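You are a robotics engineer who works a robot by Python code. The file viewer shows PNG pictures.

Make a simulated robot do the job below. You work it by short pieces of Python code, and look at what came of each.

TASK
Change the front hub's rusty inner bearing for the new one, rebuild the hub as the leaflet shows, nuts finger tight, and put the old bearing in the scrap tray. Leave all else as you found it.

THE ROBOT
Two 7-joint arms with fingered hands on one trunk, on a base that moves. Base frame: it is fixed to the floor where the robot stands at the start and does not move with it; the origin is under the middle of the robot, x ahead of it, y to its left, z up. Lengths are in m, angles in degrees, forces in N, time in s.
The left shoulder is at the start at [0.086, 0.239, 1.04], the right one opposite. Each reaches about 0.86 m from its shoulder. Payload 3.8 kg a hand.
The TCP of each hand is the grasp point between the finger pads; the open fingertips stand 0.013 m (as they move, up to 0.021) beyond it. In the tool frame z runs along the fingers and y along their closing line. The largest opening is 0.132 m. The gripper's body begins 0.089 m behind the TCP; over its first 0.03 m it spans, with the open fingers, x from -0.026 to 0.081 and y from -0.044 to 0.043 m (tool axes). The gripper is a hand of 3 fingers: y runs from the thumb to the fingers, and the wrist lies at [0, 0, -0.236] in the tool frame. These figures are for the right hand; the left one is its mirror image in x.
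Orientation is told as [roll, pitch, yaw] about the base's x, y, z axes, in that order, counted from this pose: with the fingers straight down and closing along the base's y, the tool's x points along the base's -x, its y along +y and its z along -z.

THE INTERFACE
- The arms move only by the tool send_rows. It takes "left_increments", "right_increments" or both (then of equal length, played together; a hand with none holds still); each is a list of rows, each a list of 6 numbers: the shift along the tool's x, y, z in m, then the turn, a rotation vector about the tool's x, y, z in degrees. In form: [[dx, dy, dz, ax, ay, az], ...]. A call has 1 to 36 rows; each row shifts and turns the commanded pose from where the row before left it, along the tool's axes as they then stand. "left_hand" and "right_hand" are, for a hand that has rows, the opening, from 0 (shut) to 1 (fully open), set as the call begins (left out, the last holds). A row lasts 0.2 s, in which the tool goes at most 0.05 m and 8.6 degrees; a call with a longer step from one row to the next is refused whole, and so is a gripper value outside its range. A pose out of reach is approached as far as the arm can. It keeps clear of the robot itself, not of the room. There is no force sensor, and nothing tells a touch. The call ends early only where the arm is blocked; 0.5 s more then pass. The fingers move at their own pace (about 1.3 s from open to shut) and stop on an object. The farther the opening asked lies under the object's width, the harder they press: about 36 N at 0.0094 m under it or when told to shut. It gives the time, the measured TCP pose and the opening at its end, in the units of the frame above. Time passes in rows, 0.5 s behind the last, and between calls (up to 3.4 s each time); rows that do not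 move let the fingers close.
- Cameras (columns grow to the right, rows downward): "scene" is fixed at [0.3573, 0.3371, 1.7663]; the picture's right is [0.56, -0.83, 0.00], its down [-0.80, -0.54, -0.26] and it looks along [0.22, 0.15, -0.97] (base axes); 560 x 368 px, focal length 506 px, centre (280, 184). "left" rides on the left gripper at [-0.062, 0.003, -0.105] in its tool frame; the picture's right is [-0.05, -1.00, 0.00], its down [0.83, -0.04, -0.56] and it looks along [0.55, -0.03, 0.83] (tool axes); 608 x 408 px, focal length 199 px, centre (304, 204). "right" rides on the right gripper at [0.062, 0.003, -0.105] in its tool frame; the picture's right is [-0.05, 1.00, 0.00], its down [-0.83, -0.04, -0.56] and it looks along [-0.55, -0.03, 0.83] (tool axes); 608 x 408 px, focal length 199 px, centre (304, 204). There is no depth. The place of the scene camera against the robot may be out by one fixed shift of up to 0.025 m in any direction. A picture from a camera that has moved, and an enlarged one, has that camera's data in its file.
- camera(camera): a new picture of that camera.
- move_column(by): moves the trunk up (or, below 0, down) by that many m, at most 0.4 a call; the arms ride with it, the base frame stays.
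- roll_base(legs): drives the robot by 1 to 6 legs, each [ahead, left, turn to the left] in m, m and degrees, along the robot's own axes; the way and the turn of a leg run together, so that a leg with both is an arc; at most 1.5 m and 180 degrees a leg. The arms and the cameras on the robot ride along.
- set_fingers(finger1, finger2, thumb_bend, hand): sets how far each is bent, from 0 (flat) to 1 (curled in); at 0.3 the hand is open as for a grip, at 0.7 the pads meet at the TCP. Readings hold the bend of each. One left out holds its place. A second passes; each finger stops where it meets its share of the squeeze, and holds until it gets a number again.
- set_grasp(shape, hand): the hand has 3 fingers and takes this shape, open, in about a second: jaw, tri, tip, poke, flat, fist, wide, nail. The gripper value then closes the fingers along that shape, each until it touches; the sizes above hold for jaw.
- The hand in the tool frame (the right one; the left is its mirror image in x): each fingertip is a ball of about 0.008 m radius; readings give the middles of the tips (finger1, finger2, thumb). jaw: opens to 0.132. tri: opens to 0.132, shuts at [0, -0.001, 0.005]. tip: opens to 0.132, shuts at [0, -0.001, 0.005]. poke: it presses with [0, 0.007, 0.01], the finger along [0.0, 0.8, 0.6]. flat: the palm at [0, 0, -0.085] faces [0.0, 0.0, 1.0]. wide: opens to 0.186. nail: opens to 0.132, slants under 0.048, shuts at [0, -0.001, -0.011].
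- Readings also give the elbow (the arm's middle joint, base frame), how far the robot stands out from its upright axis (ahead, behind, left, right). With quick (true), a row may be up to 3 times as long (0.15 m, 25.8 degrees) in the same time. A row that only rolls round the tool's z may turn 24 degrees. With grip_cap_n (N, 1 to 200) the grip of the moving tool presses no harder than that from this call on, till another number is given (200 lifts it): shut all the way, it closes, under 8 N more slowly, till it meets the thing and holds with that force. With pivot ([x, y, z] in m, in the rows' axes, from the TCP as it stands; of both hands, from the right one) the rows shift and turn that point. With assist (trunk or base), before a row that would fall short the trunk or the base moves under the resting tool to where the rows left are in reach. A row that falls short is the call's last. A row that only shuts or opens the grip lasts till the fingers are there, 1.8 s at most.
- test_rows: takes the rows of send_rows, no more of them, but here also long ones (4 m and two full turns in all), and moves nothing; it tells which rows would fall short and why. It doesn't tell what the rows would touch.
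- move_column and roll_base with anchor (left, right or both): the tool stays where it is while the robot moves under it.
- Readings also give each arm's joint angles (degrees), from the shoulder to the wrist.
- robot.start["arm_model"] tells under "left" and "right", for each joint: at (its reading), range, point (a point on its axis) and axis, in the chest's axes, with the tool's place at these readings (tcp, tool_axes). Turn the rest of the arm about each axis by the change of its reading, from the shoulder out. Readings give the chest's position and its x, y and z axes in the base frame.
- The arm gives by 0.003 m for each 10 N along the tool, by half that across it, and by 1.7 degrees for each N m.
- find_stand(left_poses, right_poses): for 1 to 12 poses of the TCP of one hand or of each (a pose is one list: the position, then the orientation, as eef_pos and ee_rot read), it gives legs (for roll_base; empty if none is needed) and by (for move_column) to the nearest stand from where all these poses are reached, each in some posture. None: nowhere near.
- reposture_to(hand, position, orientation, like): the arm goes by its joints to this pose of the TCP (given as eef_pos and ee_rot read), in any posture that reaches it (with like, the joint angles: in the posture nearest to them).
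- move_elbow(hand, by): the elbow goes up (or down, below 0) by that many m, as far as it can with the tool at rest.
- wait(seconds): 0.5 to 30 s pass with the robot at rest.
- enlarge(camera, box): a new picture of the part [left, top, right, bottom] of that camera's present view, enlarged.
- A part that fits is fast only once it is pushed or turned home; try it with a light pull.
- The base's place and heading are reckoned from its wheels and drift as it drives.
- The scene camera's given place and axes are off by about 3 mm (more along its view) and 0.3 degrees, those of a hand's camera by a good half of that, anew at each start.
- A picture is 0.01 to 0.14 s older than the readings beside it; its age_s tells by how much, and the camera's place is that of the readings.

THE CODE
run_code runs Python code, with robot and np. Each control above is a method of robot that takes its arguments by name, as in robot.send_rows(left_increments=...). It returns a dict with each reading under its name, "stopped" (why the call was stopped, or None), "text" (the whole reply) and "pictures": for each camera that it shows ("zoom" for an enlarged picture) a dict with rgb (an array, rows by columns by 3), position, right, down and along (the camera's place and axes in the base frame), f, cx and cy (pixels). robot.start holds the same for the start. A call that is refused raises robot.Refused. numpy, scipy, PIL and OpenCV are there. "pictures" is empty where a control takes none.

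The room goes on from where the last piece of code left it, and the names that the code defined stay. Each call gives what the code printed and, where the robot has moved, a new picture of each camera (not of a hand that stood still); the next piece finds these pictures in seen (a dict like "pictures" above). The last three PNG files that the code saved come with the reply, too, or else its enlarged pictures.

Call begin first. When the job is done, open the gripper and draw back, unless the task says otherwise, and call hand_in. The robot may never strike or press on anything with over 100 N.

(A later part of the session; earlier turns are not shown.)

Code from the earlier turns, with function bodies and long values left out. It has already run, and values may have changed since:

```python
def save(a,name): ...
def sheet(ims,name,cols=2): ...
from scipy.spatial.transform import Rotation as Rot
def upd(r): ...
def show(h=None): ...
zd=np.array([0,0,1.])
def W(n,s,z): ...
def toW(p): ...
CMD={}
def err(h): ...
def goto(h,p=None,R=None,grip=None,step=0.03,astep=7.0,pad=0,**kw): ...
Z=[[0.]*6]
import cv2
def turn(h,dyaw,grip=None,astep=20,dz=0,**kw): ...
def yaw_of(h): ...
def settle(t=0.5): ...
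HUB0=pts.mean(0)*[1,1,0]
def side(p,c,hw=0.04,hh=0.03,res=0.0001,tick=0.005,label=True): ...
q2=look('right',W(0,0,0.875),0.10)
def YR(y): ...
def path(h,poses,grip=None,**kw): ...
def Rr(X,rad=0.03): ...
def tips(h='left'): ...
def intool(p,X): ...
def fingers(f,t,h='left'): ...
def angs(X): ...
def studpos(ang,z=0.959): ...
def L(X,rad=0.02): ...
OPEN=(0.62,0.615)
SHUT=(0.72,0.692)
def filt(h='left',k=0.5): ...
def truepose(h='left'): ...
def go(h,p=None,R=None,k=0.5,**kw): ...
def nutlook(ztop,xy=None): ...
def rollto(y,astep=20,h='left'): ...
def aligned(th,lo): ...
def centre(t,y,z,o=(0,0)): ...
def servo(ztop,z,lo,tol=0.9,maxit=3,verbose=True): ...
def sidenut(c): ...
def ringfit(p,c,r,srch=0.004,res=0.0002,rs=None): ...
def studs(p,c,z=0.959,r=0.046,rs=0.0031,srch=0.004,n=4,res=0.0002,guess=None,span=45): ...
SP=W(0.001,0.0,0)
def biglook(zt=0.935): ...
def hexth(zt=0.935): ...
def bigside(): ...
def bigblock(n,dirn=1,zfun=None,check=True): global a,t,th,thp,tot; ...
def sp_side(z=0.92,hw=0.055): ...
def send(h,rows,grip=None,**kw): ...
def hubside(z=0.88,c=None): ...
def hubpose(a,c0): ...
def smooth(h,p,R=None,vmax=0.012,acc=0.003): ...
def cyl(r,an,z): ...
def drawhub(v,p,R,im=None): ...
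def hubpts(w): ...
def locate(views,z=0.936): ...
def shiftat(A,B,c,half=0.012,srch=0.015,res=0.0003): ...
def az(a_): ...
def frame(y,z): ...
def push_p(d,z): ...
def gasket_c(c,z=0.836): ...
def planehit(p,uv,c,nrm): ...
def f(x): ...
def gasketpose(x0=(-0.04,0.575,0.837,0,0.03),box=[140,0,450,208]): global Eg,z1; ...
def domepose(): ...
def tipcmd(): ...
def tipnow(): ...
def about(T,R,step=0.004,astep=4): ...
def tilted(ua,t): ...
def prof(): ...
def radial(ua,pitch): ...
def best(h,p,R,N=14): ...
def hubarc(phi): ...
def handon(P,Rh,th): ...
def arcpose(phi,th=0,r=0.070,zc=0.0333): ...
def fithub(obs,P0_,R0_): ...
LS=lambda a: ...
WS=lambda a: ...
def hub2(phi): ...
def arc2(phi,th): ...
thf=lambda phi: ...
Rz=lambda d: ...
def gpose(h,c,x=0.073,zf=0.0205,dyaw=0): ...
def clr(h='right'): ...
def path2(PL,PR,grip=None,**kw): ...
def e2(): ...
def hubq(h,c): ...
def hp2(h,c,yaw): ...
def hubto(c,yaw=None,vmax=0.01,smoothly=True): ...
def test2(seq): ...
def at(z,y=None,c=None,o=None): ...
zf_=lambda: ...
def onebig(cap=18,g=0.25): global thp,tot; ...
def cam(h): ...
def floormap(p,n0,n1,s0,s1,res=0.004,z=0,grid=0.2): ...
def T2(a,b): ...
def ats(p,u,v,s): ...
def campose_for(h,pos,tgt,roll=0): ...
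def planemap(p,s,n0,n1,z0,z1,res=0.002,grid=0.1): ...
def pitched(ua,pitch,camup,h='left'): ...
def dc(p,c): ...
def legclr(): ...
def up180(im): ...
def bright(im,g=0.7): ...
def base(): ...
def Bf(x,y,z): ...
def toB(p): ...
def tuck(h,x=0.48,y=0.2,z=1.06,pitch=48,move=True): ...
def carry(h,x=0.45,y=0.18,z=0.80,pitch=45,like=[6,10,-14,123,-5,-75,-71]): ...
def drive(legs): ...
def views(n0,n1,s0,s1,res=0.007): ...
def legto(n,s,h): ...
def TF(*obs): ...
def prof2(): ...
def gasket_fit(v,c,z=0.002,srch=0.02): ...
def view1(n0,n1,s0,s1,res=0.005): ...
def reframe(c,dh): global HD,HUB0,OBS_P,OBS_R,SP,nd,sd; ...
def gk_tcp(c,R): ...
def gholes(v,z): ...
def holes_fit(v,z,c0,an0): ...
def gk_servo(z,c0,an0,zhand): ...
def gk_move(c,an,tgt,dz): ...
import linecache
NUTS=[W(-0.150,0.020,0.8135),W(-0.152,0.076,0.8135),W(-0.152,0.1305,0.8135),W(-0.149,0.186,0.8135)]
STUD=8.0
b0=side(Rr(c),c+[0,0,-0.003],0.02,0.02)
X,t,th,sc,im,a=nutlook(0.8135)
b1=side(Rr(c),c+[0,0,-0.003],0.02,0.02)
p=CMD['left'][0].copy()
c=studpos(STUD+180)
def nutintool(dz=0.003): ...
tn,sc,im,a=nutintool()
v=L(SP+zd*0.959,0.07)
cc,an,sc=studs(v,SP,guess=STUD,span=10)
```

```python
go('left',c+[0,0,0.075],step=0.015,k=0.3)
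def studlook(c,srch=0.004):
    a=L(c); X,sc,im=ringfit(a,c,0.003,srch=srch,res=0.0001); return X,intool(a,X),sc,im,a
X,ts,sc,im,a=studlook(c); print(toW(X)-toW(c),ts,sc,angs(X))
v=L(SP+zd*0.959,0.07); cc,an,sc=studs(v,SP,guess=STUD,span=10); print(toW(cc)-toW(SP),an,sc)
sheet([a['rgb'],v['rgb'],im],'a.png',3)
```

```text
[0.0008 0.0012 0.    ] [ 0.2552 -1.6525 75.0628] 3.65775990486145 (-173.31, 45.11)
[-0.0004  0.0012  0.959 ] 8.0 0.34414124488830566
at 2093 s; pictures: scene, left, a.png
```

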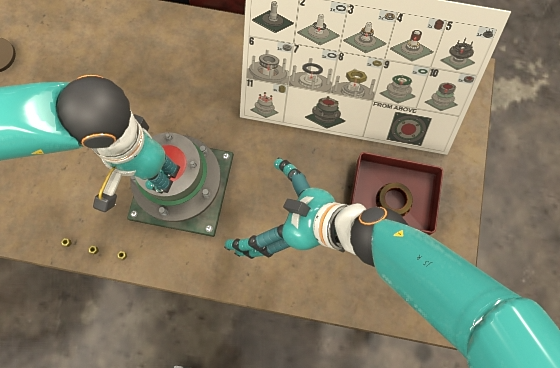

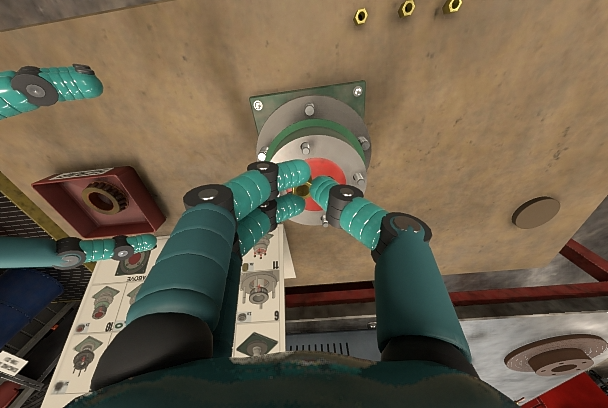

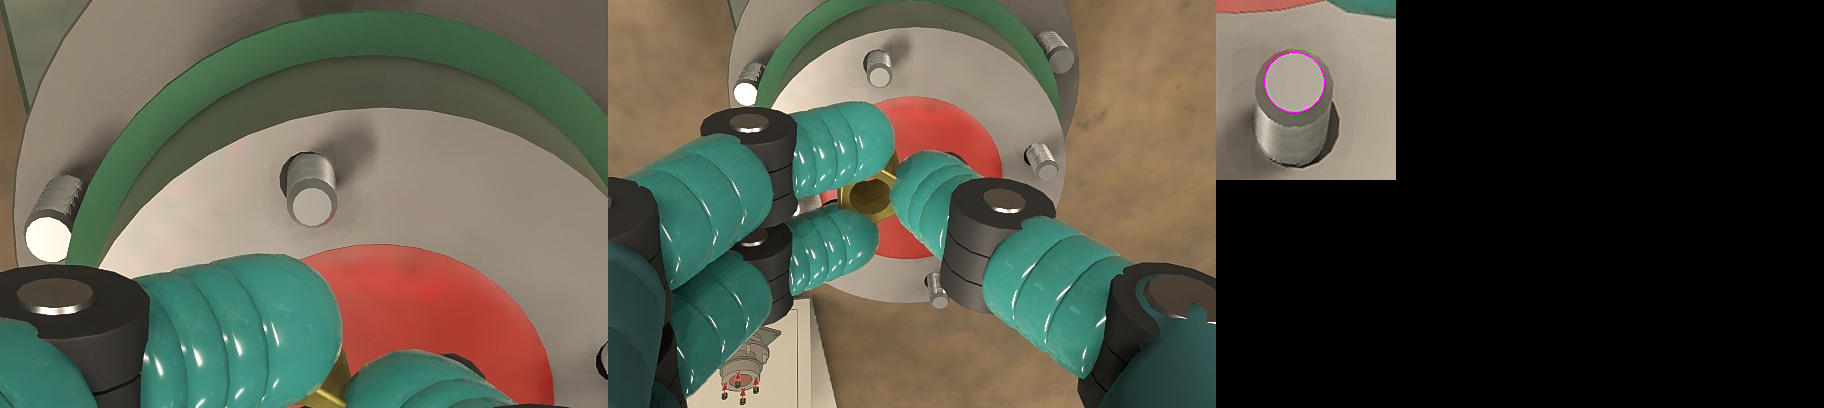

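```python
d=(ts-tn)[:2]
p=truepose()[0]+CMD['left'][1]@[d[0]/1000,d[1]/1000,0]; p[2]=1.034
goto('left',p); X,ts,sc,im,a=studlook(c); print(ts,tn)
p=CMD['left'][0]+CMD['left'][1]@[0.7*(ts-tn)[0]/1000,0.7*(ts-tn)[1]/1000,0]
goto('left',[p[0],p[1],0.979],step=0.012); settle(); print(err('left'))
b0=side(Rr(c),c+[0,0,0.0],0.015,0.02)
save(b0,'a.png')
```

```text
[ 0.5141  1.3623 75.1535] [0.409  0.8916 3.0023]
(array([ 1.2289, -0.1745,  0.1   ]), array([ 0.0897, -0.0003, -0.0962]))
at 2095 s; pictures: scene, left, a.png
```

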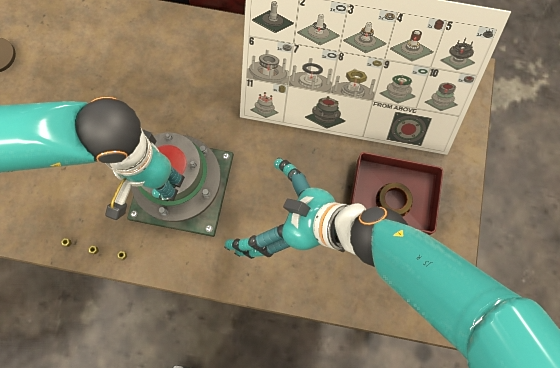

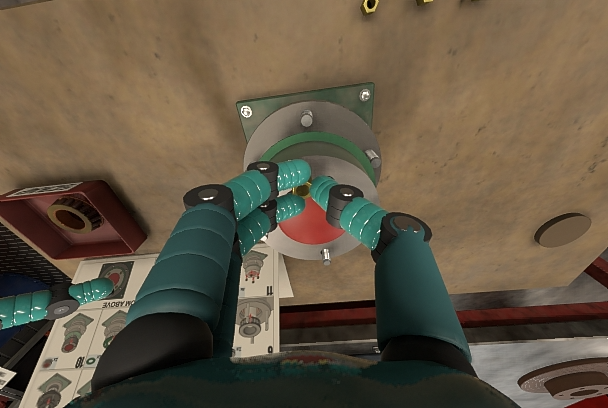

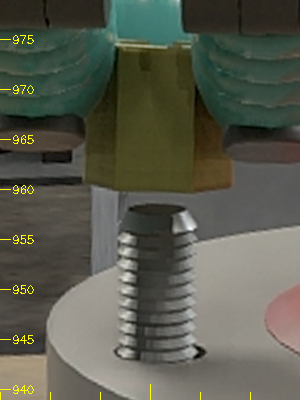

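```python
ims=[]; p=CMD['left'][0].copy()
for z in (0.976,0.973,0.970,0.967):
    goto('left',[p[0],p[1],z],step=0.0015); print(z,err('left')[0].round(1),tips()[:,1],tips()[:,2])
    ims.append(side(Rr(c),c+[0,0,0.0],0.015,0.02))
    if err('left')[0][2]>2.5: break
sheet(ims,'a.png',4)
```

```text
0.976 [-0.4  0.5 -0.6] [  4.9   6.2 -11.1] [3.8 3.8 5. ]
0.973 [0.9 0.7 1.4] [  4.9   6.2 -11.1] [3.8 3.8 5. ]
0.97 [ 0.7 -0.6 -1.8] [  4.9   6.2 -11.1] [3.8 3.8 5. ]
0.967 [ 1.   0.2 -0. ] [  4.9   6.2 -11.1] [3.8 3.8 5. ]
at 2098 s; pictures: scene, left, a.png
```

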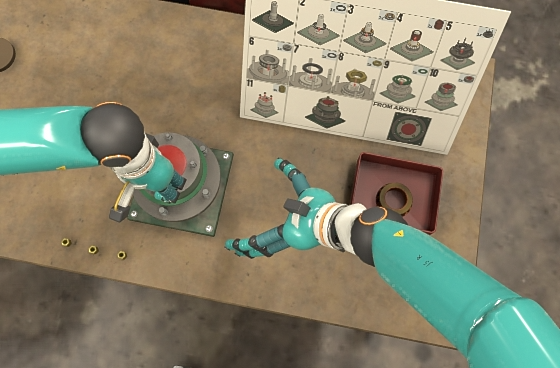

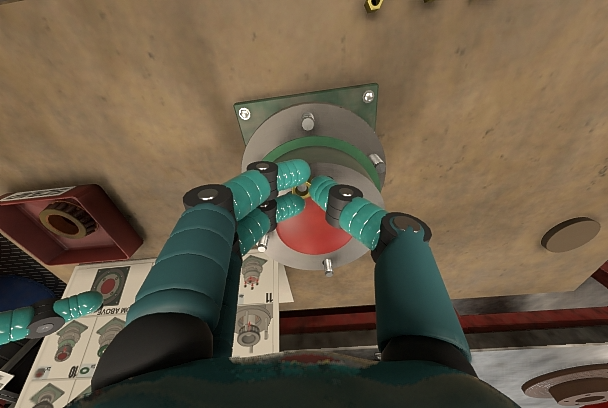

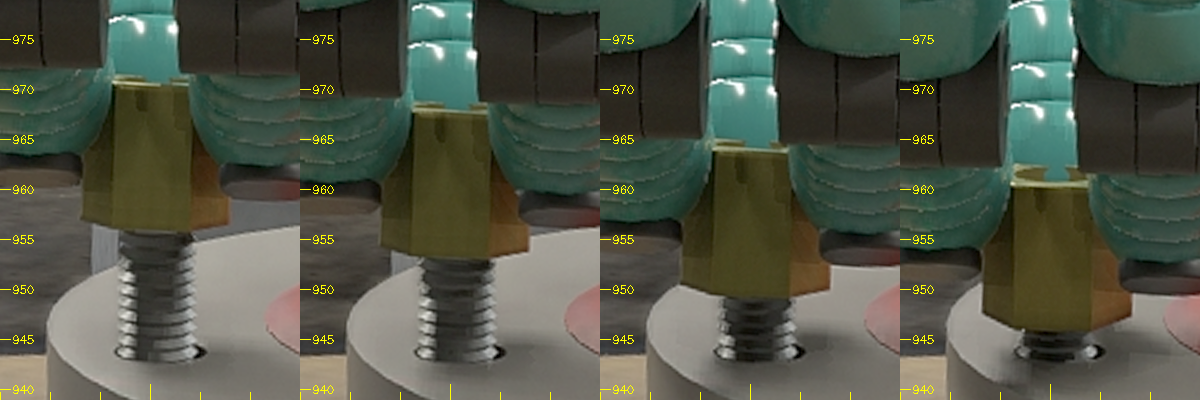

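```python
def screw(dyaw,dz=0,o=(0,0),astep=8.0):
    p0,R0=CMD['left']; o3=np.array([o[0],o[1],0])/1000; c0=p0+R0@o3; n=int(np.ceil(abs(dyaw)/astep)); P=[]
    for k in range(1,n+1):
        R=R0@Rot.from_euler('z',-dyaw*k/n,degrees=True).as_matrix(); P.append((c0+zd*dz*k/n-R@o3,R))
    return path('left',P)
goto('left',[p[0],p[1],0.9658],step=0.0015); print(err('left')[0].round(1))
ims=[sidenut(c)]; li=[]
for k in range(3):
    screw(-100,-0.00035,tn[:2]); print(round(yaw_of('left')),err('left')[0].round(1),tips()[:,1],tips()[:,2]); ims.append(sidenut(c)); li.append(L(c)['rgb'][54:354,154:454])
    if min(tips()[:2,1])<0: break
sheet(ims+li,'a.png',4)
```

```text
[1.2 0.1 1. ]
70 [ 2.2 -0.7  0.1] [  6.4   6.2 -11.1] [3.7 3.8 5. ]
-30 [ 0.4 -0.7 -0.1] [  6.4   6.2 -10.5] [3.7 3.8 4.6]
-130 [-0.4  0.2 -0.4] [  8.1   6.2 -11.9] [5.8 3.8 3.9]
at 2108 s; pictures: scene, left, a.png
```

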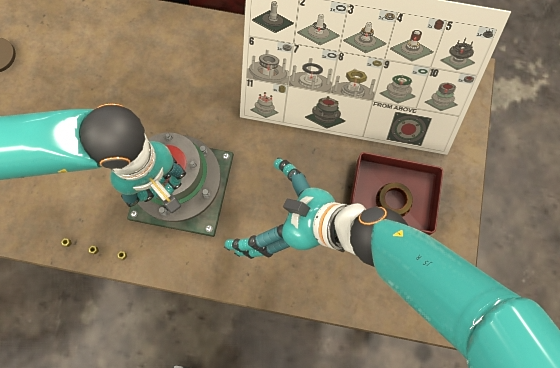

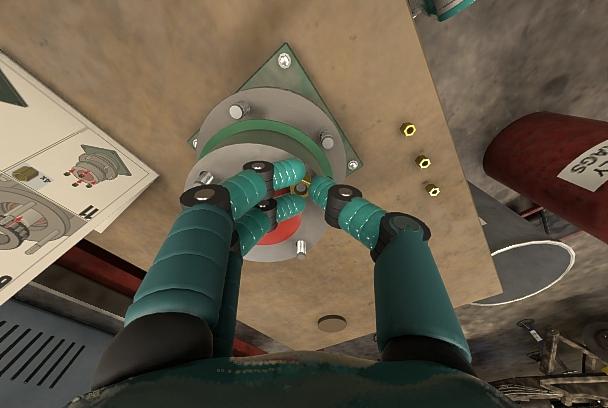

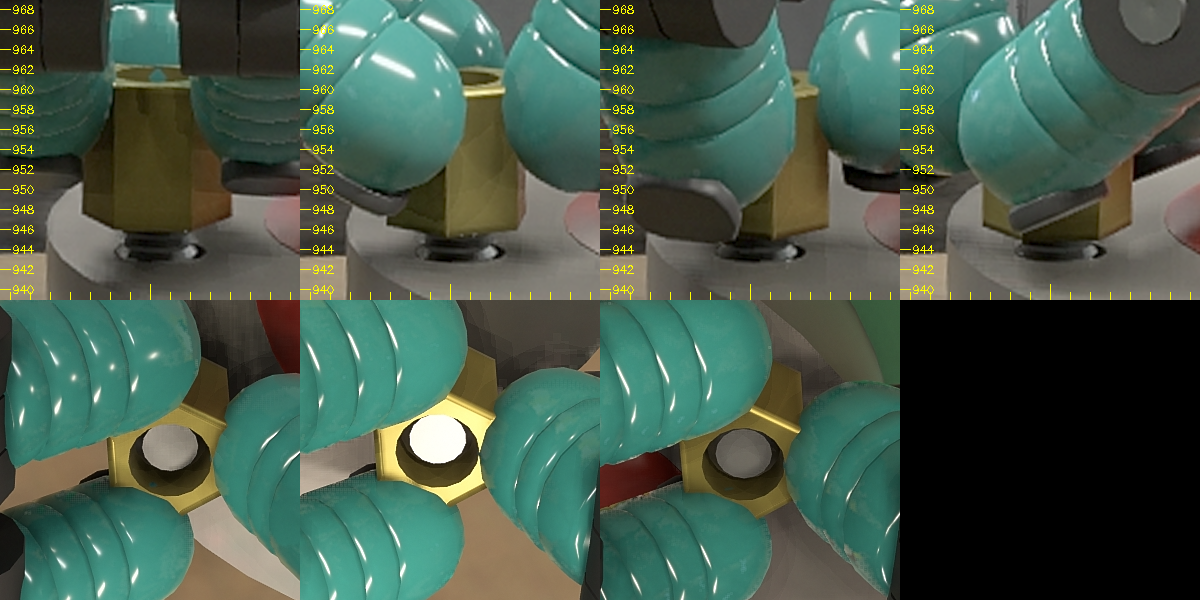

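```python
def tstroke(ztop,span=300,lo=125,chunks=3,z=None,ims=None,back=True):
    if back: fingers(*OPEN); rollto(lo+30,23.9); filt(k=0.3)
    z=max(0.9618,ztop+0.0022) if z is None else z
    X,th,a=servo(ztop,z,lo,tol=0.8,maxit=3)
    if ims is not None: ims.append(sidenut(X*[1,1,0]+[0,0,0.959]))
    y0=yaw_of('left'); fingers(*SHUT); t1=tips()[:,1]
    for k in range(chunks):
        turn('left',-span/chunks,astep=15,dz=-0.00125*span/chunks/360 if CMD['left'][0][2]>0.9618 else 0)
        print('  yaw',round(yaw_of('left')),tips()[:,1],err('left')[0].round(1))
        if min(tips()[:2,1])<0 or np.linalg.norm(err('left')[0])>4: break
    return X,th,y0-yaw_of('left')
ims=[]; zt=0.9617
for k in range(2):
    X,th,d=tstroke(zt,ims=ims); zt-=0.00125*d/360
fingers(*OPEN); rollto(155,23.9); filt(k=0.3); X,t,th,sc,im,a=nutlook(zt); print(t,th,sc,angs(X),zt)
ims.append(sidenut(X*[1,1,0]+[0,0,0.959])); ims.append(a['rgb'][54:354,154:454]); sheet(ims,'a.png',4)
```

```text
t [1.6 1.3 4.2] th 26.0 sc 3.4 (-171.63, 45.09) yaw 155 -> 176
   t [-0.6 -0.8  2.1] th 24.0 sc 3.3 (-173.73, 45.68) yaw 176 -> 176
   t [0.  0.2 2.8] th 26.0 sc 3.2 (-173.08, 44.38) yaw 176 -> 176
  yaw 76 [  3.9   6.1 -12.9] [ 1.8  0.3 -0.2]
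  yaw -24 [  3.9   5.3 -12.9] [-0.  -0.4 -0.4]
  yaw -124 [  4.4   5.3 -12.9] [-0.2 -0.3  0.2]
   t [-0.5 -0.1  3.5] th 26.0 sc 3.4 (-173.05, 44.75) yaw 155 -> 176
   t [0.  0.8 3.2] th 28.0 sc 3.1 (-171.8, 45.19) yaw 176 -> 176
   t [-0.5 -0.3  1.8] th 26.0 sc 3.1 (-172.74, 45.85) yaw 176 -> 176
  yaw 76 [  4.    3.9 -10.6] [-1.3  0.3 -0.1]
  yaw -24 [  7.7   0.3 -11.1] [-0.6 -1.6  1.8]
  yaw -124 [  8.9   1.2 -11.1] [-2.5  1.3  1.8]
[-0.5757 -0.6053  2.3886] 48.0 3.2526497840881348 (-173.75, 45.11) 0.959616666437803
at 2137 s; pictures: scene, left, a.png
```

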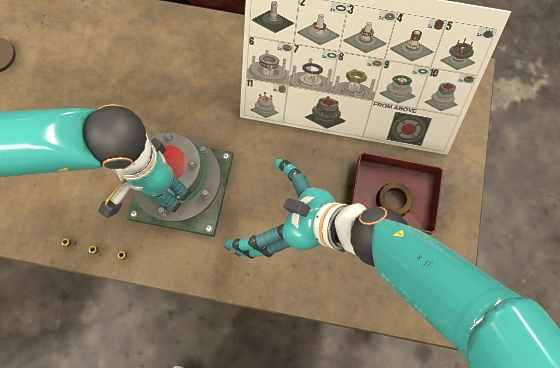

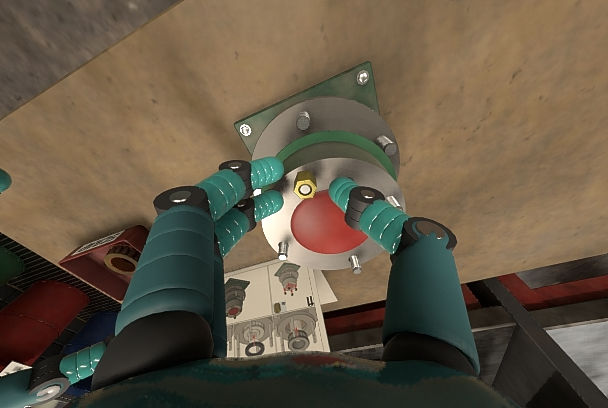

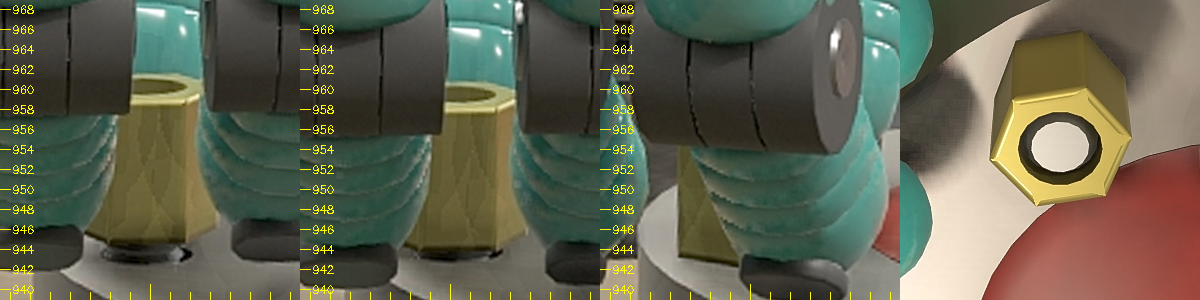

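```python
def hexnow(zt=0.9592,n=2):
    X,t,th,sc,im,a=nutlook(zt); return X,t,th,sc,a
def short(span=40,zt=0.9592,lo=60,z=0.9622):
    X,th,a=servo(zt,z,lo,tol=0.8,maxit=3,verbose=False); y0=yaw_of('left'); h0=angs(X)[0]
    fingers(*SHUT); t1=tips()[:,1]; turn('left',-span,astep=8); t2=tips()[:,1]; e=err('left')[0]
    fingers(*OPEN); X2,t,th2,sc,a=hexnow(zt); dh=angs(X2)[0]-h0
    d=(th-th2+10)%60-10
    print('hex',th,'->',th2,'turned',d,'hub',round(dh,1),t1,t2,e.round(1),'sc',round(sc,1)); return d,X2,a
ims=[]
rollto(100,20); filt(k=0.3)
for k in range(3):
    d,X,a=short(); ims.append(sidenut(X))
sheet(ims+[a['rgb'][54:354,154:454]],'a.png',4)
```

```text
hex 48.0 -> 12.0 turned 36.0 hub -0.6 [  5.3   7.9 -11.9] [  5.    5.2 -12.5] [ 0.4 -0.5  0.5] sc 3.4
hex 8.0 -> 32.0 turned 36.0 hub 0.1 [  6.1   7.4 -11. ] [  4.9   6.4 -11.7] [ 0.5 -0.6 -0.4] sc 3.2
hex 32.0 -> 54.0 turned 38.0 hub 0.1 [  7.1   7.2 -11.2] [  4.8   5.  -11.7] [-0.3  0.  -1. ] sc 3.4
at 2154 s; pictures: scene, left, a.png
```

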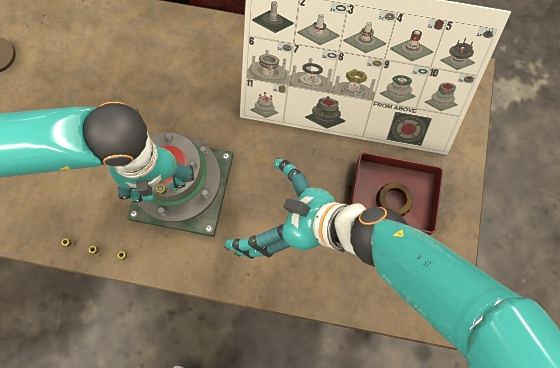

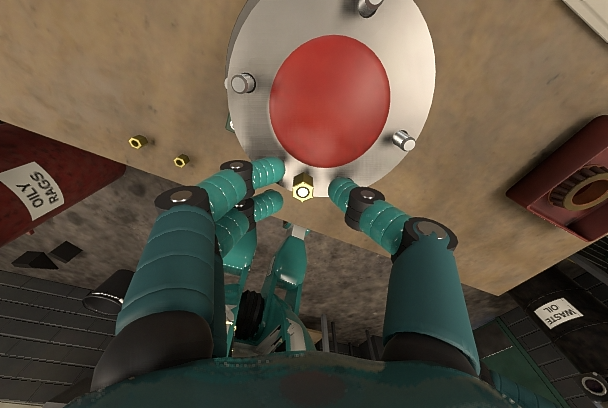

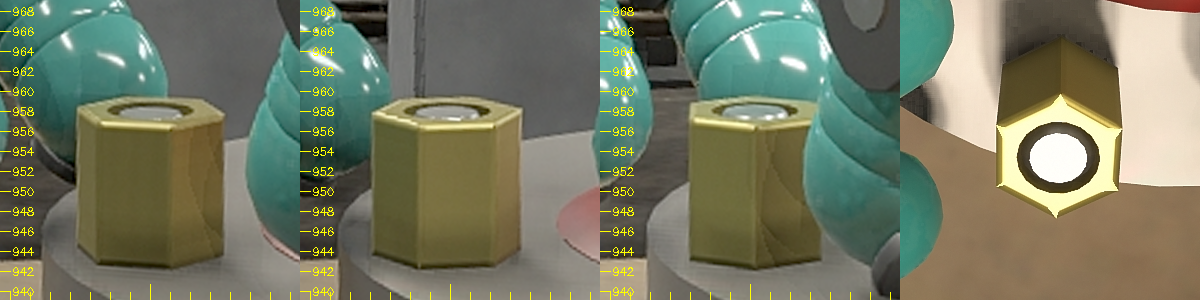

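```python
ims=[]
for k in range(8):
    d,X,a=short(); ims.append(sidenut(X))
    if d<15: break
sheet(ims+[a['rgb'][54:354,154:454]],'a.png',5)
```

```text
hex 54.0 -> 16.0 turned 38.0 hub 0.2 [  7.3   8.2 -10.9] [  4.7   6.2 -11.6] [ 0.4 -0.1 -0.4] sc 3.6
hex 16.0 -> 4.0 turned 12.0 hub -0.6 [  6.3   5.8 -21.1] [  7.3   8.7 -18.9] [ 0.2 -0.6  2.3] sc 3.7
at 2168 s; pictures: scene, left, a.png
```

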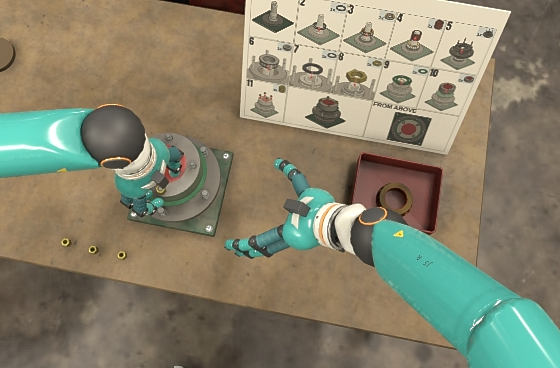

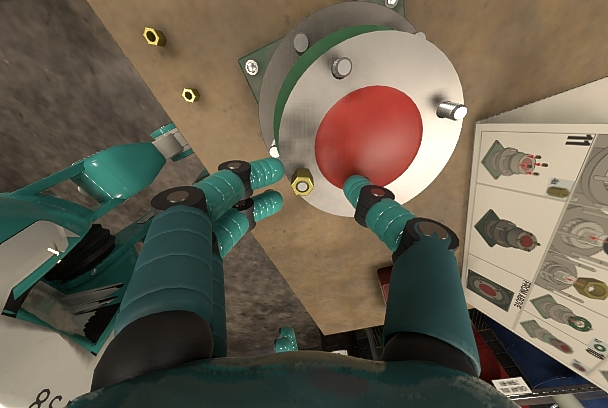

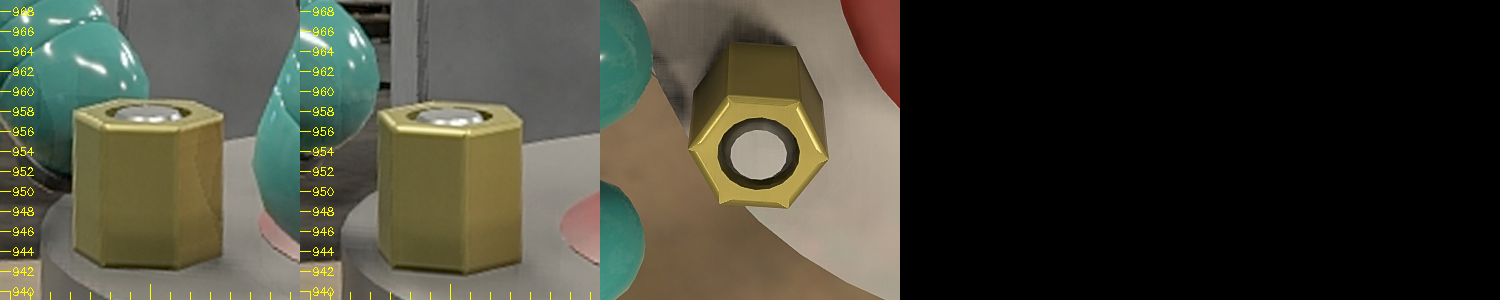

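```python
ims=[]
go('left',[*CMD['left'][0][:2],0.966],k=0.3); rollto(10,20); filt(k=0.3)
for k in range(8):
    d,X,a=short(lo=-20,z=0.9628); ims.append(sidenut(X))
    if d<15: break
sheet(ims+[a['rgb'][54:354,154:454]],'a.png',5)
```

```text
hex 6.0 -> 36.0 turned 30.0 hub 0.5 [  6.3   6.7 -13.3] [  4.2   3.4 -10.7] [ 1.2 -0.6 -2.6] sc 3.3
hex 42.0 -> 40.0 turned 2.0 hub -0.4 [  6.6   4.9 -10.4] [  4.9   4.2 -10. ] [-0.1  0.9 -0.5] sc 3.0
at 2181 s; pictures: scene, left, a.png
```

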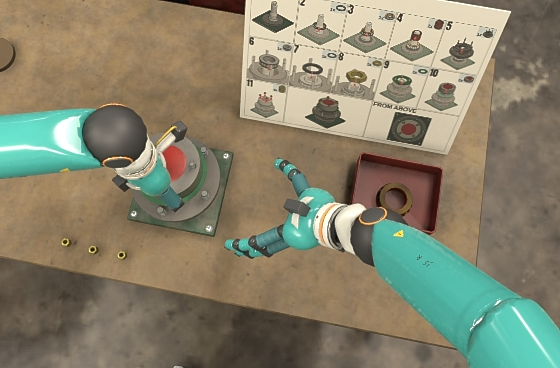

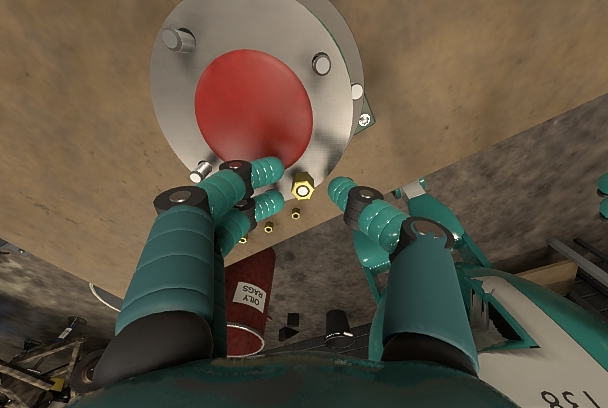

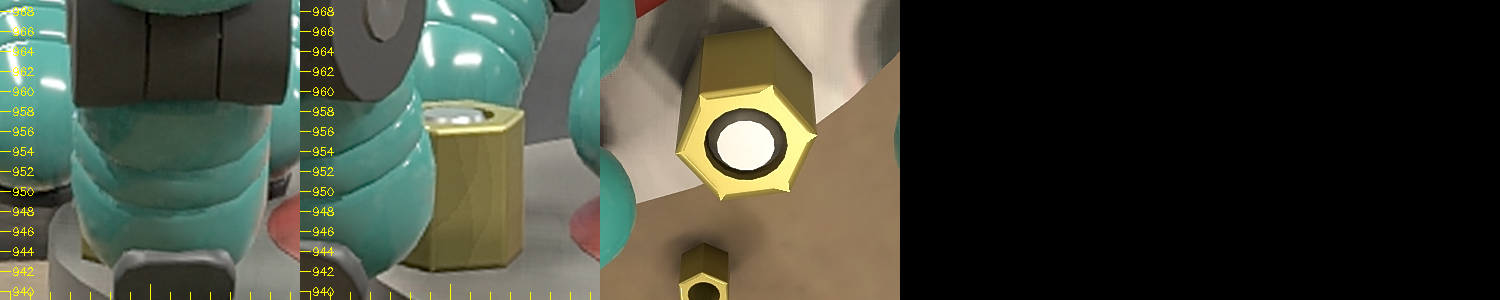

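```python
send('left',Z,grip_cap_n=22)
for k in range(3):
    d,X,a=short(lo=-20,z=0.9622)
    if d<5: break
send('left',Z,grip_cap_n=12)
go('left',[*CMD['left'][0][:2],0.99],step=0.008,k=0.3)
X,t,th,sc,im,a=nutlook(0.959,X); print(th,angs(X))
sheet([sidenut(X),a['rgb']],'a.png',2)
```

```text
hex 38.0 -> 22.0 turned 16.0 hub -1.2 [  5.2   5.9 -12.2] [  9.    6.2 -10.9] [ 0.9 -3.  -0.2] sc 3.3
hex 18.0 -> 16.0 turned 2.0 hub 0.7 [  3.4   4.3 -13.3] [  8.    4.3 -12.2] [-0.6 -2.1  2.3] sc 3.3
16.0 (-175.8, 45.54)
at 2195 s; pictures: scene, left, a.png
```

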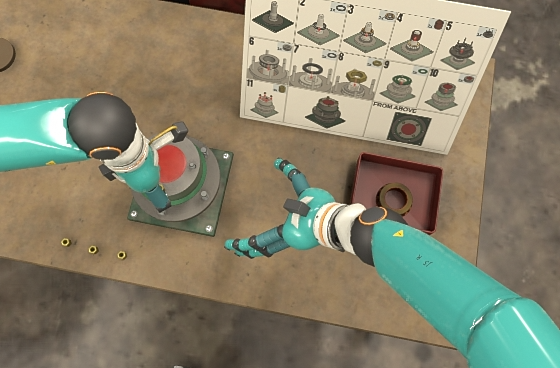

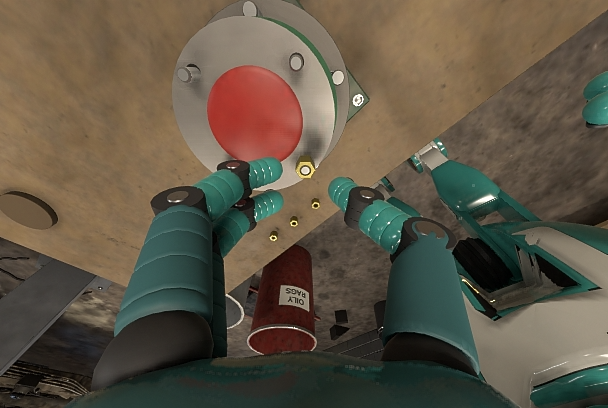

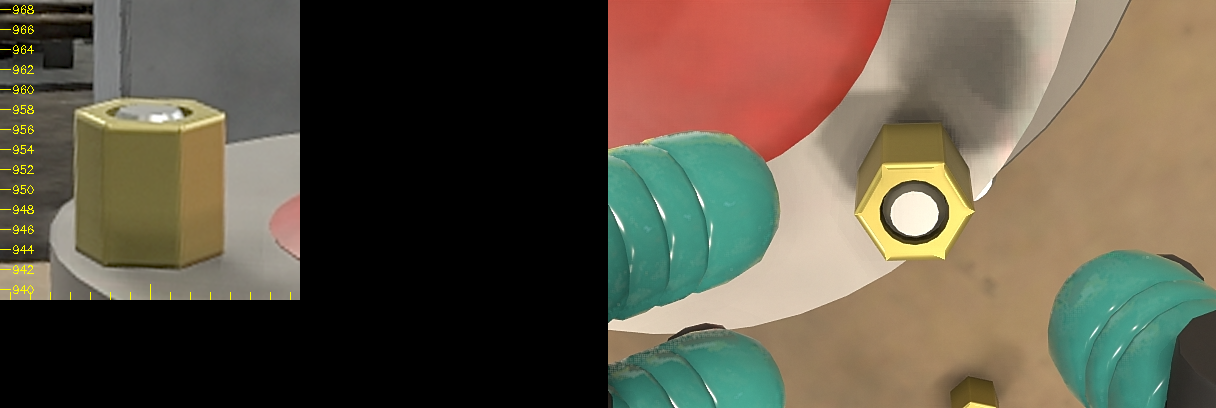

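```python
print(type(q2), q2['rgb'].shape if isinstance(q2,dict) else q2.shape)
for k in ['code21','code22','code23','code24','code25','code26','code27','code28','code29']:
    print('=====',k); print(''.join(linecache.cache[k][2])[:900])
b=Rr(SP+zd*0.93,0.07)
sheet([q2['rgb'][::-1,::-1],b['rgb'][::-1,::-1]],'a.png')
```

```text
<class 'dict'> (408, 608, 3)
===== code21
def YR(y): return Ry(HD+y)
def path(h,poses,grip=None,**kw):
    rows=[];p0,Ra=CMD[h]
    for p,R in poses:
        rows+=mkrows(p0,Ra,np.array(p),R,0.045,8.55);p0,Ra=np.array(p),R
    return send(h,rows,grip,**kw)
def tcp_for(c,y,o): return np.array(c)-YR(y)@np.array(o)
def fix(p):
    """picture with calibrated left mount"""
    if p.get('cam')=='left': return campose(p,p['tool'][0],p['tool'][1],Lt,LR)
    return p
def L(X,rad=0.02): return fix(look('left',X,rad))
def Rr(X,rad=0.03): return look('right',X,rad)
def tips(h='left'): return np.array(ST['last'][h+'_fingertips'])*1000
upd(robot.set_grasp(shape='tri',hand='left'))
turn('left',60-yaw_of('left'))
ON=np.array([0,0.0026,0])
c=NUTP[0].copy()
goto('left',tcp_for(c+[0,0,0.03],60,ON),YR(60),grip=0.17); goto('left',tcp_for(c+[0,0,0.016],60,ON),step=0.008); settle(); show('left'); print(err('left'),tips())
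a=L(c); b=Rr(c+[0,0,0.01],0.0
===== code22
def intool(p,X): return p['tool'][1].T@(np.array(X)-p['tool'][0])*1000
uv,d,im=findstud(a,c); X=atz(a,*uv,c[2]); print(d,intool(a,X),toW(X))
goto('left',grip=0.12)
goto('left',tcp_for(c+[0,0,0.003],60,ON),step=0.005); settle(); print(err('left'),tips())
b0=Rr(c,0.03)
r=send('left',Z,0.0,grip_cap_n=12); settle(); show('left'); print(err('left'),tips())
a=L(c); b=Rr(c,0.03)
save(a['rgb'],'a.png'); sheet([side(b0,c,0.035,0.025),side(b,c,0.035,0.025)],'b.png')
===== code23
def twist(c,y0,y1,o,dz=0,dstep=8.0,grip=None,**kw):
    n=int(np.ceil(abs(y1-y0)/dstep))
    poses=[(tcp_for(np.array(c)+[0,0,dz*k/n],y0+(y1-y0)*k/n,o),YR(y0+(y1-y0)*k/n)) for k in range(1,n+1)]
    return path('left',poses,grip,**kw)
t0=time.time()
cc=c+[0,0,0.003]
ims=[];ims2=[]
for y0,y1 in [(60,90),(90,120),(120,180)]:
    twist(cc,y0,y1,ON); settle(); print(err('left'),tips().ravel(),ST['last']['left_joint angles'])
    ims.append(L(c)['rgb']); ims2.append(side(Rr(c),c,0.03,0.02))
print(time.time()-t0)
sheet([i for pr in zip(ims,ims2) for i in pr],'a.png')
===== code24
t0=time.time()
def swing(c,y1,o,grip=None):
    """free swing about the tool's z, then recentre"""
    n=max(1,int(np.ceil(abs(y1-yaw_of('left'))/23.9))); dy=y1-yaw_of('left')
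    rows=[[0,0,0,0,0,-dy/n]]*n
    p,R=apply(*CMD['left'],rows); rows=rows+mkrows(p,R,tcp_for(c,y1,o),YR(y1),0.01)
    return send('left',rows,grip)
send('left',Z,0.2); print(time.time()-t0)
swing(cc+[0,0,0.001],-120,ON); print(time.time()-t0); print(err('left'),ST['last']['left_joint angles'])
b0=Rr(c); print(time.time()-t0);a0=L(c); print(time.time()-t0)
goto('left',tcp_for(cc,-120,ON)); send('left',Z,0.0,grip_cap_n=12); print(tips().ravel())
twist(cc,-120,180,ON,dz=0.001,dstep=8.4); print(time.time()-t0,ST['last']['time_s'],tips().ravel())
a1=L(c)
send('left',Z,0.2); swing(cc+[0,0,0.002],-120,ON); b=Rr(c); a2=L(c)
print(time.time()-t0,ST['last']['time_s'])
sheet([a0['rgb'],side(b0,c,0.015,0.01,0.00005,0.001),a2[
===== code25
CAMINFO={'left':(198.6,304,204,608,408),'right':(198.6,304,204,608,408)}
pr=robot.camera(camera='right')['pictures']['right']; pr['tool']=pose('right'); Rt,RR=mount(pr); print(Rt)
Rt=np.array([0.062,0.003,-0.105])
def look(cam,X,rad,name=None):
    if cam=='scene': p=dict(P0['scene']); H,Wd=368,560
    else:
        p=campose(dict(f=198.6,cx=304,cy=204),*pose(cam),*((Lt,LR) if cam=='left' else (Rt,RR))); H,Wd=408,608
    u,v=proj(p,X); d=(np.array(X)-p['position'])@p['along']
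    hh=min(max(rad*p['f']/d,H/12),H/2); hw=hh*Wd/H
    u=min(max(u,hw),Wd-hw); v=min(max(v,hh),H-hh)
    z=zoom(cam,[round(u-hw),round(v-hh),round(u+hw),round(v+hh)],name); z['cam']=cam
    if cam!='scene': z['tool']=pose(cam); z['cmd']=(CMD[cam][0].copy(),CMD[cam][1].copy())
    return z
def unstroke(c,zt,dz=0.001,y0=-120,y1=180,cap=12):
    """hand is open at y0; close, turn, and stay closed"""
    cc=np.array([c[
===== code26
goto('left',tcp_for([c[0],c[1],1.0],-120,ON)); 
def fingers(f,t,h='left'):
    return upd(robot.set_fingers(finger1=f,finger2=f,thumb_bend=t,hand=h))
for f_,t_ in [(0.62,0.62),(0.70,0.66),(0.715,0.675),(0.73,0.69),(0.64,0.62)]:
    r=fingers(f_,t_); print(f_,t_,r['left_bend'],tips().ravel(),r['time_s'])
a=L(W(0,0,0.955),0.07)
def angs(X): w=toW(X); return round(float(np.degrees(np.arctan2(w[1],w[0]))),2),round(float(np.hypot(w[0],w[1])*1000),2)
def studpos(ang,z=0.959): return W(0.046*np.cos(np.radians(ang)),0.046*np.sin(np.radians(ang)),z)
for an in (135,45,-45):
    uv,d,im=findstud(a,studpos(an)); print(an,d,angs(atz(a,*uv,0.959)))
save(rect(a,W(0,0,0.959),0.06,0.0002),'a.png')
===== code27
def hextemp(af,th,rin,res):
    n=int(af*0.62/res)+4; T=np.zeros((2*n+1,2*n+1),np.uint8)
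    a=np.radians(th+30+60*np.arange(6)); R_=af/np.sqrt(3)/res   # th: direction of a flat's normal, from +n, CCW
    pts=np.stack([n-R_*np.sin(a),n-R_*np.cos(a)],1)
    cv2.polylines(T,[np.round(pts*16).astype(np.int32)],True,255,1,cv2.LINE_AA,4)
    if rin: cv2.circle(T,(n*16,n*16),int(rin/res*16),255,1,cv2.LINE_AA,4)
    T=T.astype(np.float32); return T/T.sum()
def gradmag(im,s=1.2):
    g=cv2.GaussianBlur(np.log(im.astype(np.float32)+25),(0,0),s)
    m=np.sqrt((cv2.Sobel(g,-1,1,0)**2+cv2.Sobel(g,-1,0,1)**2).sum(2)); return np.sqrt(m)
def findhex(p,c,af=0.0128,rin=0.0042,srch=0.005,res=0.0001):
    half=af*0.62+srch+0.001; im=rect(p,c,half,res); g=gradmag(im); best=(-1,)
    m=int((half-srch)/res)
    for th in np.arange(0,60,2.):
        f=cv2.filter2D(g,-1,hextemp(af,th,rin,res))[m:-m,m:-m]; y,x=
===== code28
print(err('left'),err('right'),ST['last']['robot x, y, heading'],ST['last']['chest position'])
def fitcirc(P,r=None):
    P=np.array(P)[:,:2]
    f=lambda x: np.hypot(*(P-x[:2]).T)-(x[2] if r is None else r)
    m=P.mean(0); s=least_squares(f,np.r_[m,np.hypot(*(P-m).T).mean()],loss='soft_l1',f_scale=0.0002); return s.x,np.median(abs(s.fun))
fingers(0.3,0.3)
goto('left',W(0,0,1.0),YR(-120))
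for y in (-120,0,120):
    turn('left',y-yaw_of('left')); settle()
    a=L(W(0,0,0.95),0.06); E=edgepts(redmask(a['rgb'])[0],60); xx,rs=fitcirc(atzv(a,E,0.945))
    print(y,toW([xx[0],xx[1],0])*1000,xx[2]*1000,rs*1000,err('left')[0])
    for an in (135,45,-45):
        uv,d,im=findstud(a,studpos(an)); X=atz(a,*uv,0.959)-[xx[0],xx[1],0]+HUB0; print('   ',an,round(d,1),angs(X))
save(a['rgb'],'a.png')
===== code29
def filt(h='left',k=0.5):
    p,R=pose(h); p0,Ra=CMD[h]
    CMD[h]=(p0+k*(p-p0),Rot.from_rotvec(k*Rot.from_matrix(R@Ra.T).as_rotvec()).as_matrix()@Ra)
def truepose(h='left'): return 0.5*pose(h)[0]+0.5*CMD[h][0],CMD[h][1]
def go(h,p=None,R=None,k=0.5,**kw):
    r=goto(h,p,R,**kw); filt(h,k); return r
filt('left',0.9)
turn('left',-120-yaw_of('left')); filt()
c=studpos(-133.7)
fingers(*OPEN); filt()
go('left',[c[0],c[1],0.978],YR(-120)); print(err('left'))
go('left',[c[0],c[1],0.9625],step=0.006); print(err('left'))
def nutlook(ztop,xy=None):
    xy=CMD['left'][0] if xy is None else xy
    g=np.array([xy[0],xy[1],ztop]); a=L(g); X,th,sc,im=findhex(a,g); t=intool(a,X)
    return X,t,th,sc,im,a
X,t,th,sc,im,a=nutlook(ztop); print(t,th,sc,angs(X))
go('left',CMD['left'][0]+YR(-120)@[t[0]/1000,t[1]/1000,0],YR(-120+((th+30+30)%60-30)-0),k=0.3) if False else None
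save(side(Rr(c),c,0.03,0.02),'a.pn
at 2195 s; pictures: a.png
```

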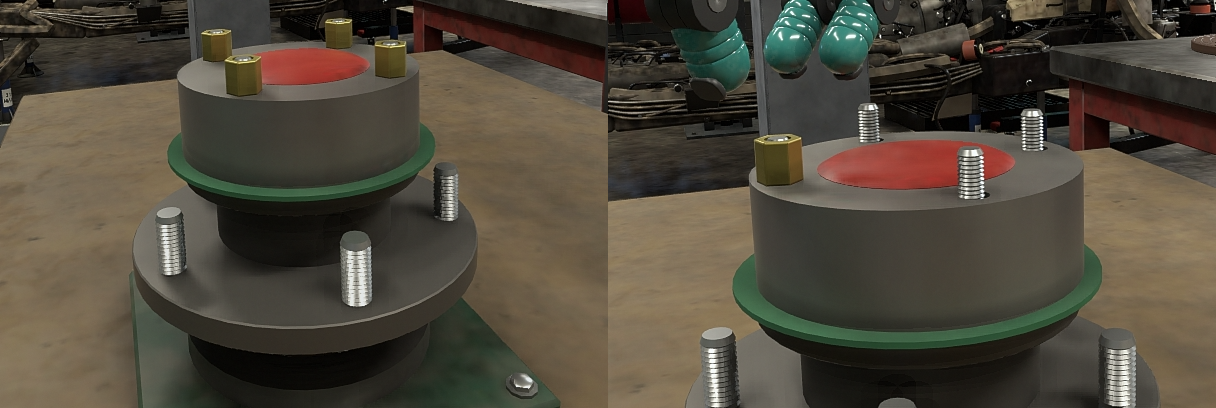

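```python
o=q2['rgb'][::-1,::-1]; n_=b['rgb'][::-1,::-1]
def crop(im,x,y,h,S=400): return cv2.resize(np.ascontiguousarray(im[y-h:y+h,x-h:x+h]),(S,S),interpolation=cv2.INTER_CUBIC)
sheet([crop(o,243,75,30),crop(o,390,59,27),crop(o,216,45,24),crop(n_,171,160,38)],'a.png',4)
```

```text
at 2195 s; pictures: a.png
```

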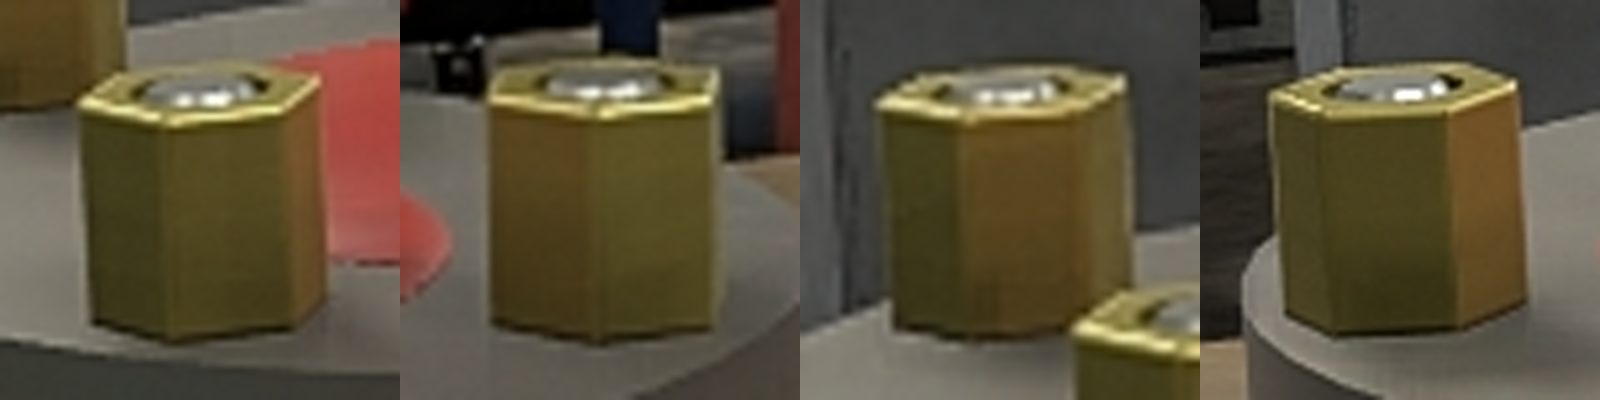

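```python
STUD=4.2
def picknut(i):
    c=NUTS[i]
    go('left',[*CMD['left'][0][:2],1.01],step=0.012,k=0.3); rollto(90,23.9); filt(k=0.3)
    go('left',[c[0],c[1],1.01],YR(90),step=0.03,k=0.3); go('left',[c[0],c[1],0.86],step=0.03,k=0.3); go('left',[c[0],c[1],0.838],step=0.012,k=0.3)
    X,t,th,sc,im,a=nutlook(0.8135,c); print(toW(X),t,th,sc)
    if sc<2.8: raise RuntimeError('no nut')
    centre(t,aligned(th,60),0.830)
    X,th,a=servo(0.8135,0.830,60,tol=0.8,maxit=2)
    go('left',[*CMD['left'][0][:2],0.8163],step=0.005,k=0.2)
    X,th,a=servo(0.8135,0.8163,60,tol=0.7,maxit=2)
    fingers(*SHUT); settle(); print(tips().ravel(),err('left')[0])
    p=CMD['left'][0].copy(); goto('left',p+[0,0,0.02],step=0.006)
    tn,sc,im,a=nutintool(); print('in tool',tn,sc,tips()[:,1])
    return p,tn,a
def hovernut(p,ang,y=170):
    go('left',[p[0],p[1],1.034],step=0.025,k=0.3)
    c=studpos(ang); go('left',c+[0,0,0.075],step=0.025,k=0.3); rollto(y,15); filt(k=0.3); settle(); filt(k=0.3)
    tn,sc,im,a=nutintool(); print('nut',tn,sc)
    for it in range(3):
        X,ts,sc,im,a=studlook(c); d=(ts-tn)[:2]; print(' stud',ts.round(2),round(sc,1),angs(X))
        if sc<2.2: raise RuntimeError('no stud')
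        q=CMD['left'][0]+CMD['left'][1]@np.r_[d*(0.9 if it==0 else 0.6)/1000,0]; goto('left',[q[0],q[1],1.034])
        if np.hypot(*d)<0.7: break
    goto('left',[q[0],q[1],0.979],step=0.012); settle(); print(err('left')[0])
    return X,tn,[a['rgb'],side(Rr(X),X,0.015,0.02)]
p,tn,a0=picknut(1)
c,tn,ims=hovernut(p,STUD)
sheet([a0['rgb']]+ims,'a.png',3)
```

```text
[-0.1518  0.0745  0.8135] [ 1.637  -0.2497 26.1877] 0.0 3.7702476978302
   t [-0.3 -0.6 17.3] th 0.0 sc 3.9 (153.91, 169.4) yaw 90 -> 90
   t [ 0.7 -1.   2. ] th 0.0 sc 3.5 (154.05, 169.23) yaw 90 -> 90
   t [ 0.2 -0.1  2. ] th 0.0 sc 3.5 (153.99, 169.15) yaw 90 -> 90
[-11.6   7.2   2.8  11.6   4.7   3.5  -0.2 -11.5   3.9] [-0.1629  0.3266 -0.94  ]
in tool [1.3448 0.6382 3.0035] 2.556959867477417 [  7.2   4.7 -13.1]
nut [1.4387 0.4132 3.0007] 1.9485529661178589
 stud [-0.67 -0.2  74.49] 3.7 (5.26, 47.12)
 stud [ 0.66  0.23 74.35] 3.6 (6.13, 47.0)
 stud [ 1.28  0.11 74.85] 3.6 (5.54, 46.84)
[-0.9512  0.9619 -0.6   ]
at 2216 s; pictures: scene, left, a.png
```

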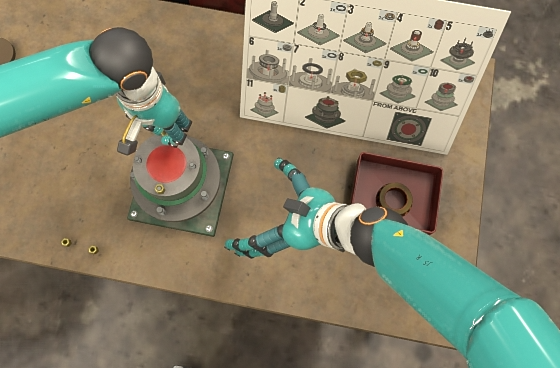

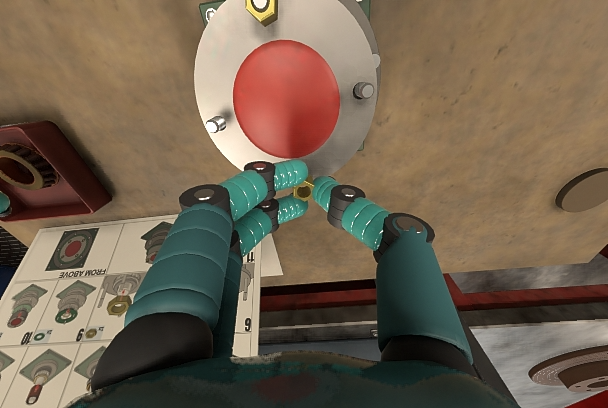

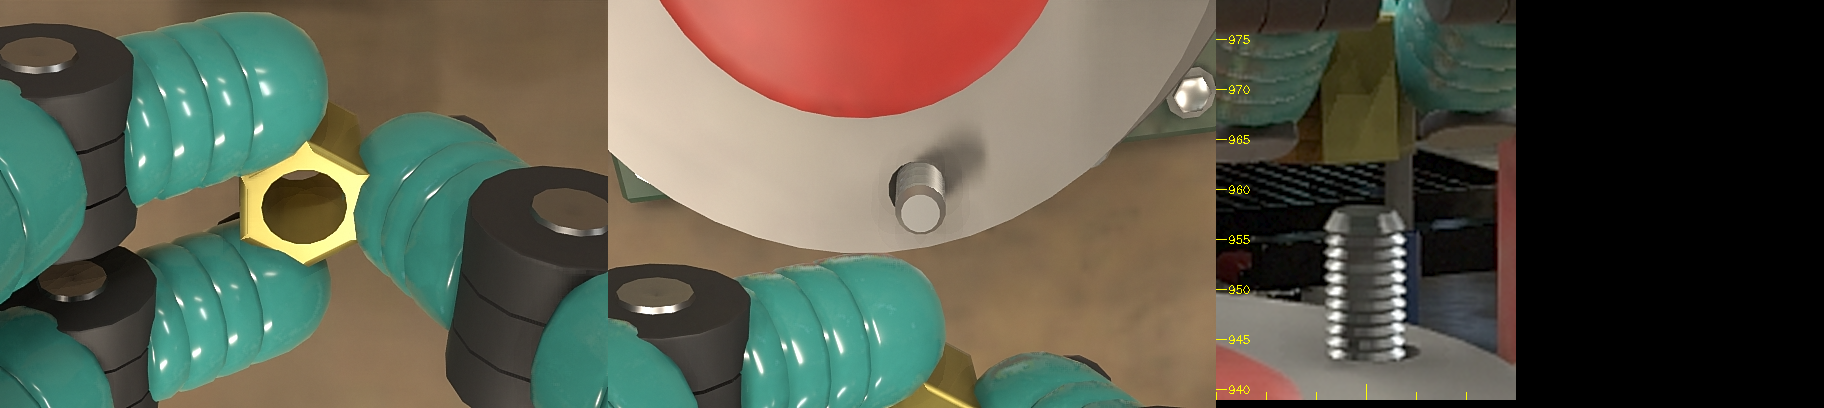

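```python
def rtdir(c):
    b=Rr(c); d=c-b['position']; d[2]=0; d/=np.linalg.norm(d); return np.cross(d,zd)
rt=rtdir(c); print(toW(HUB0+rt))
tn,sc,im,a=nutintool(0.0005); print(tn,sc)
goto('left',CMD['left'][0]+rt*0.0018-[0,0,0.003],step=0.002); settle()
sheet([side(Rr(c),c,0.015,0.02,0.00005),a['rgb']],'a.png',2)
```

```text
[ 0.9149 -0.4037  0.    ]
[-0.0888  0.3701  0.5006] 2.0912630558013916
at 2217 s; pictures: scene, a.png
```

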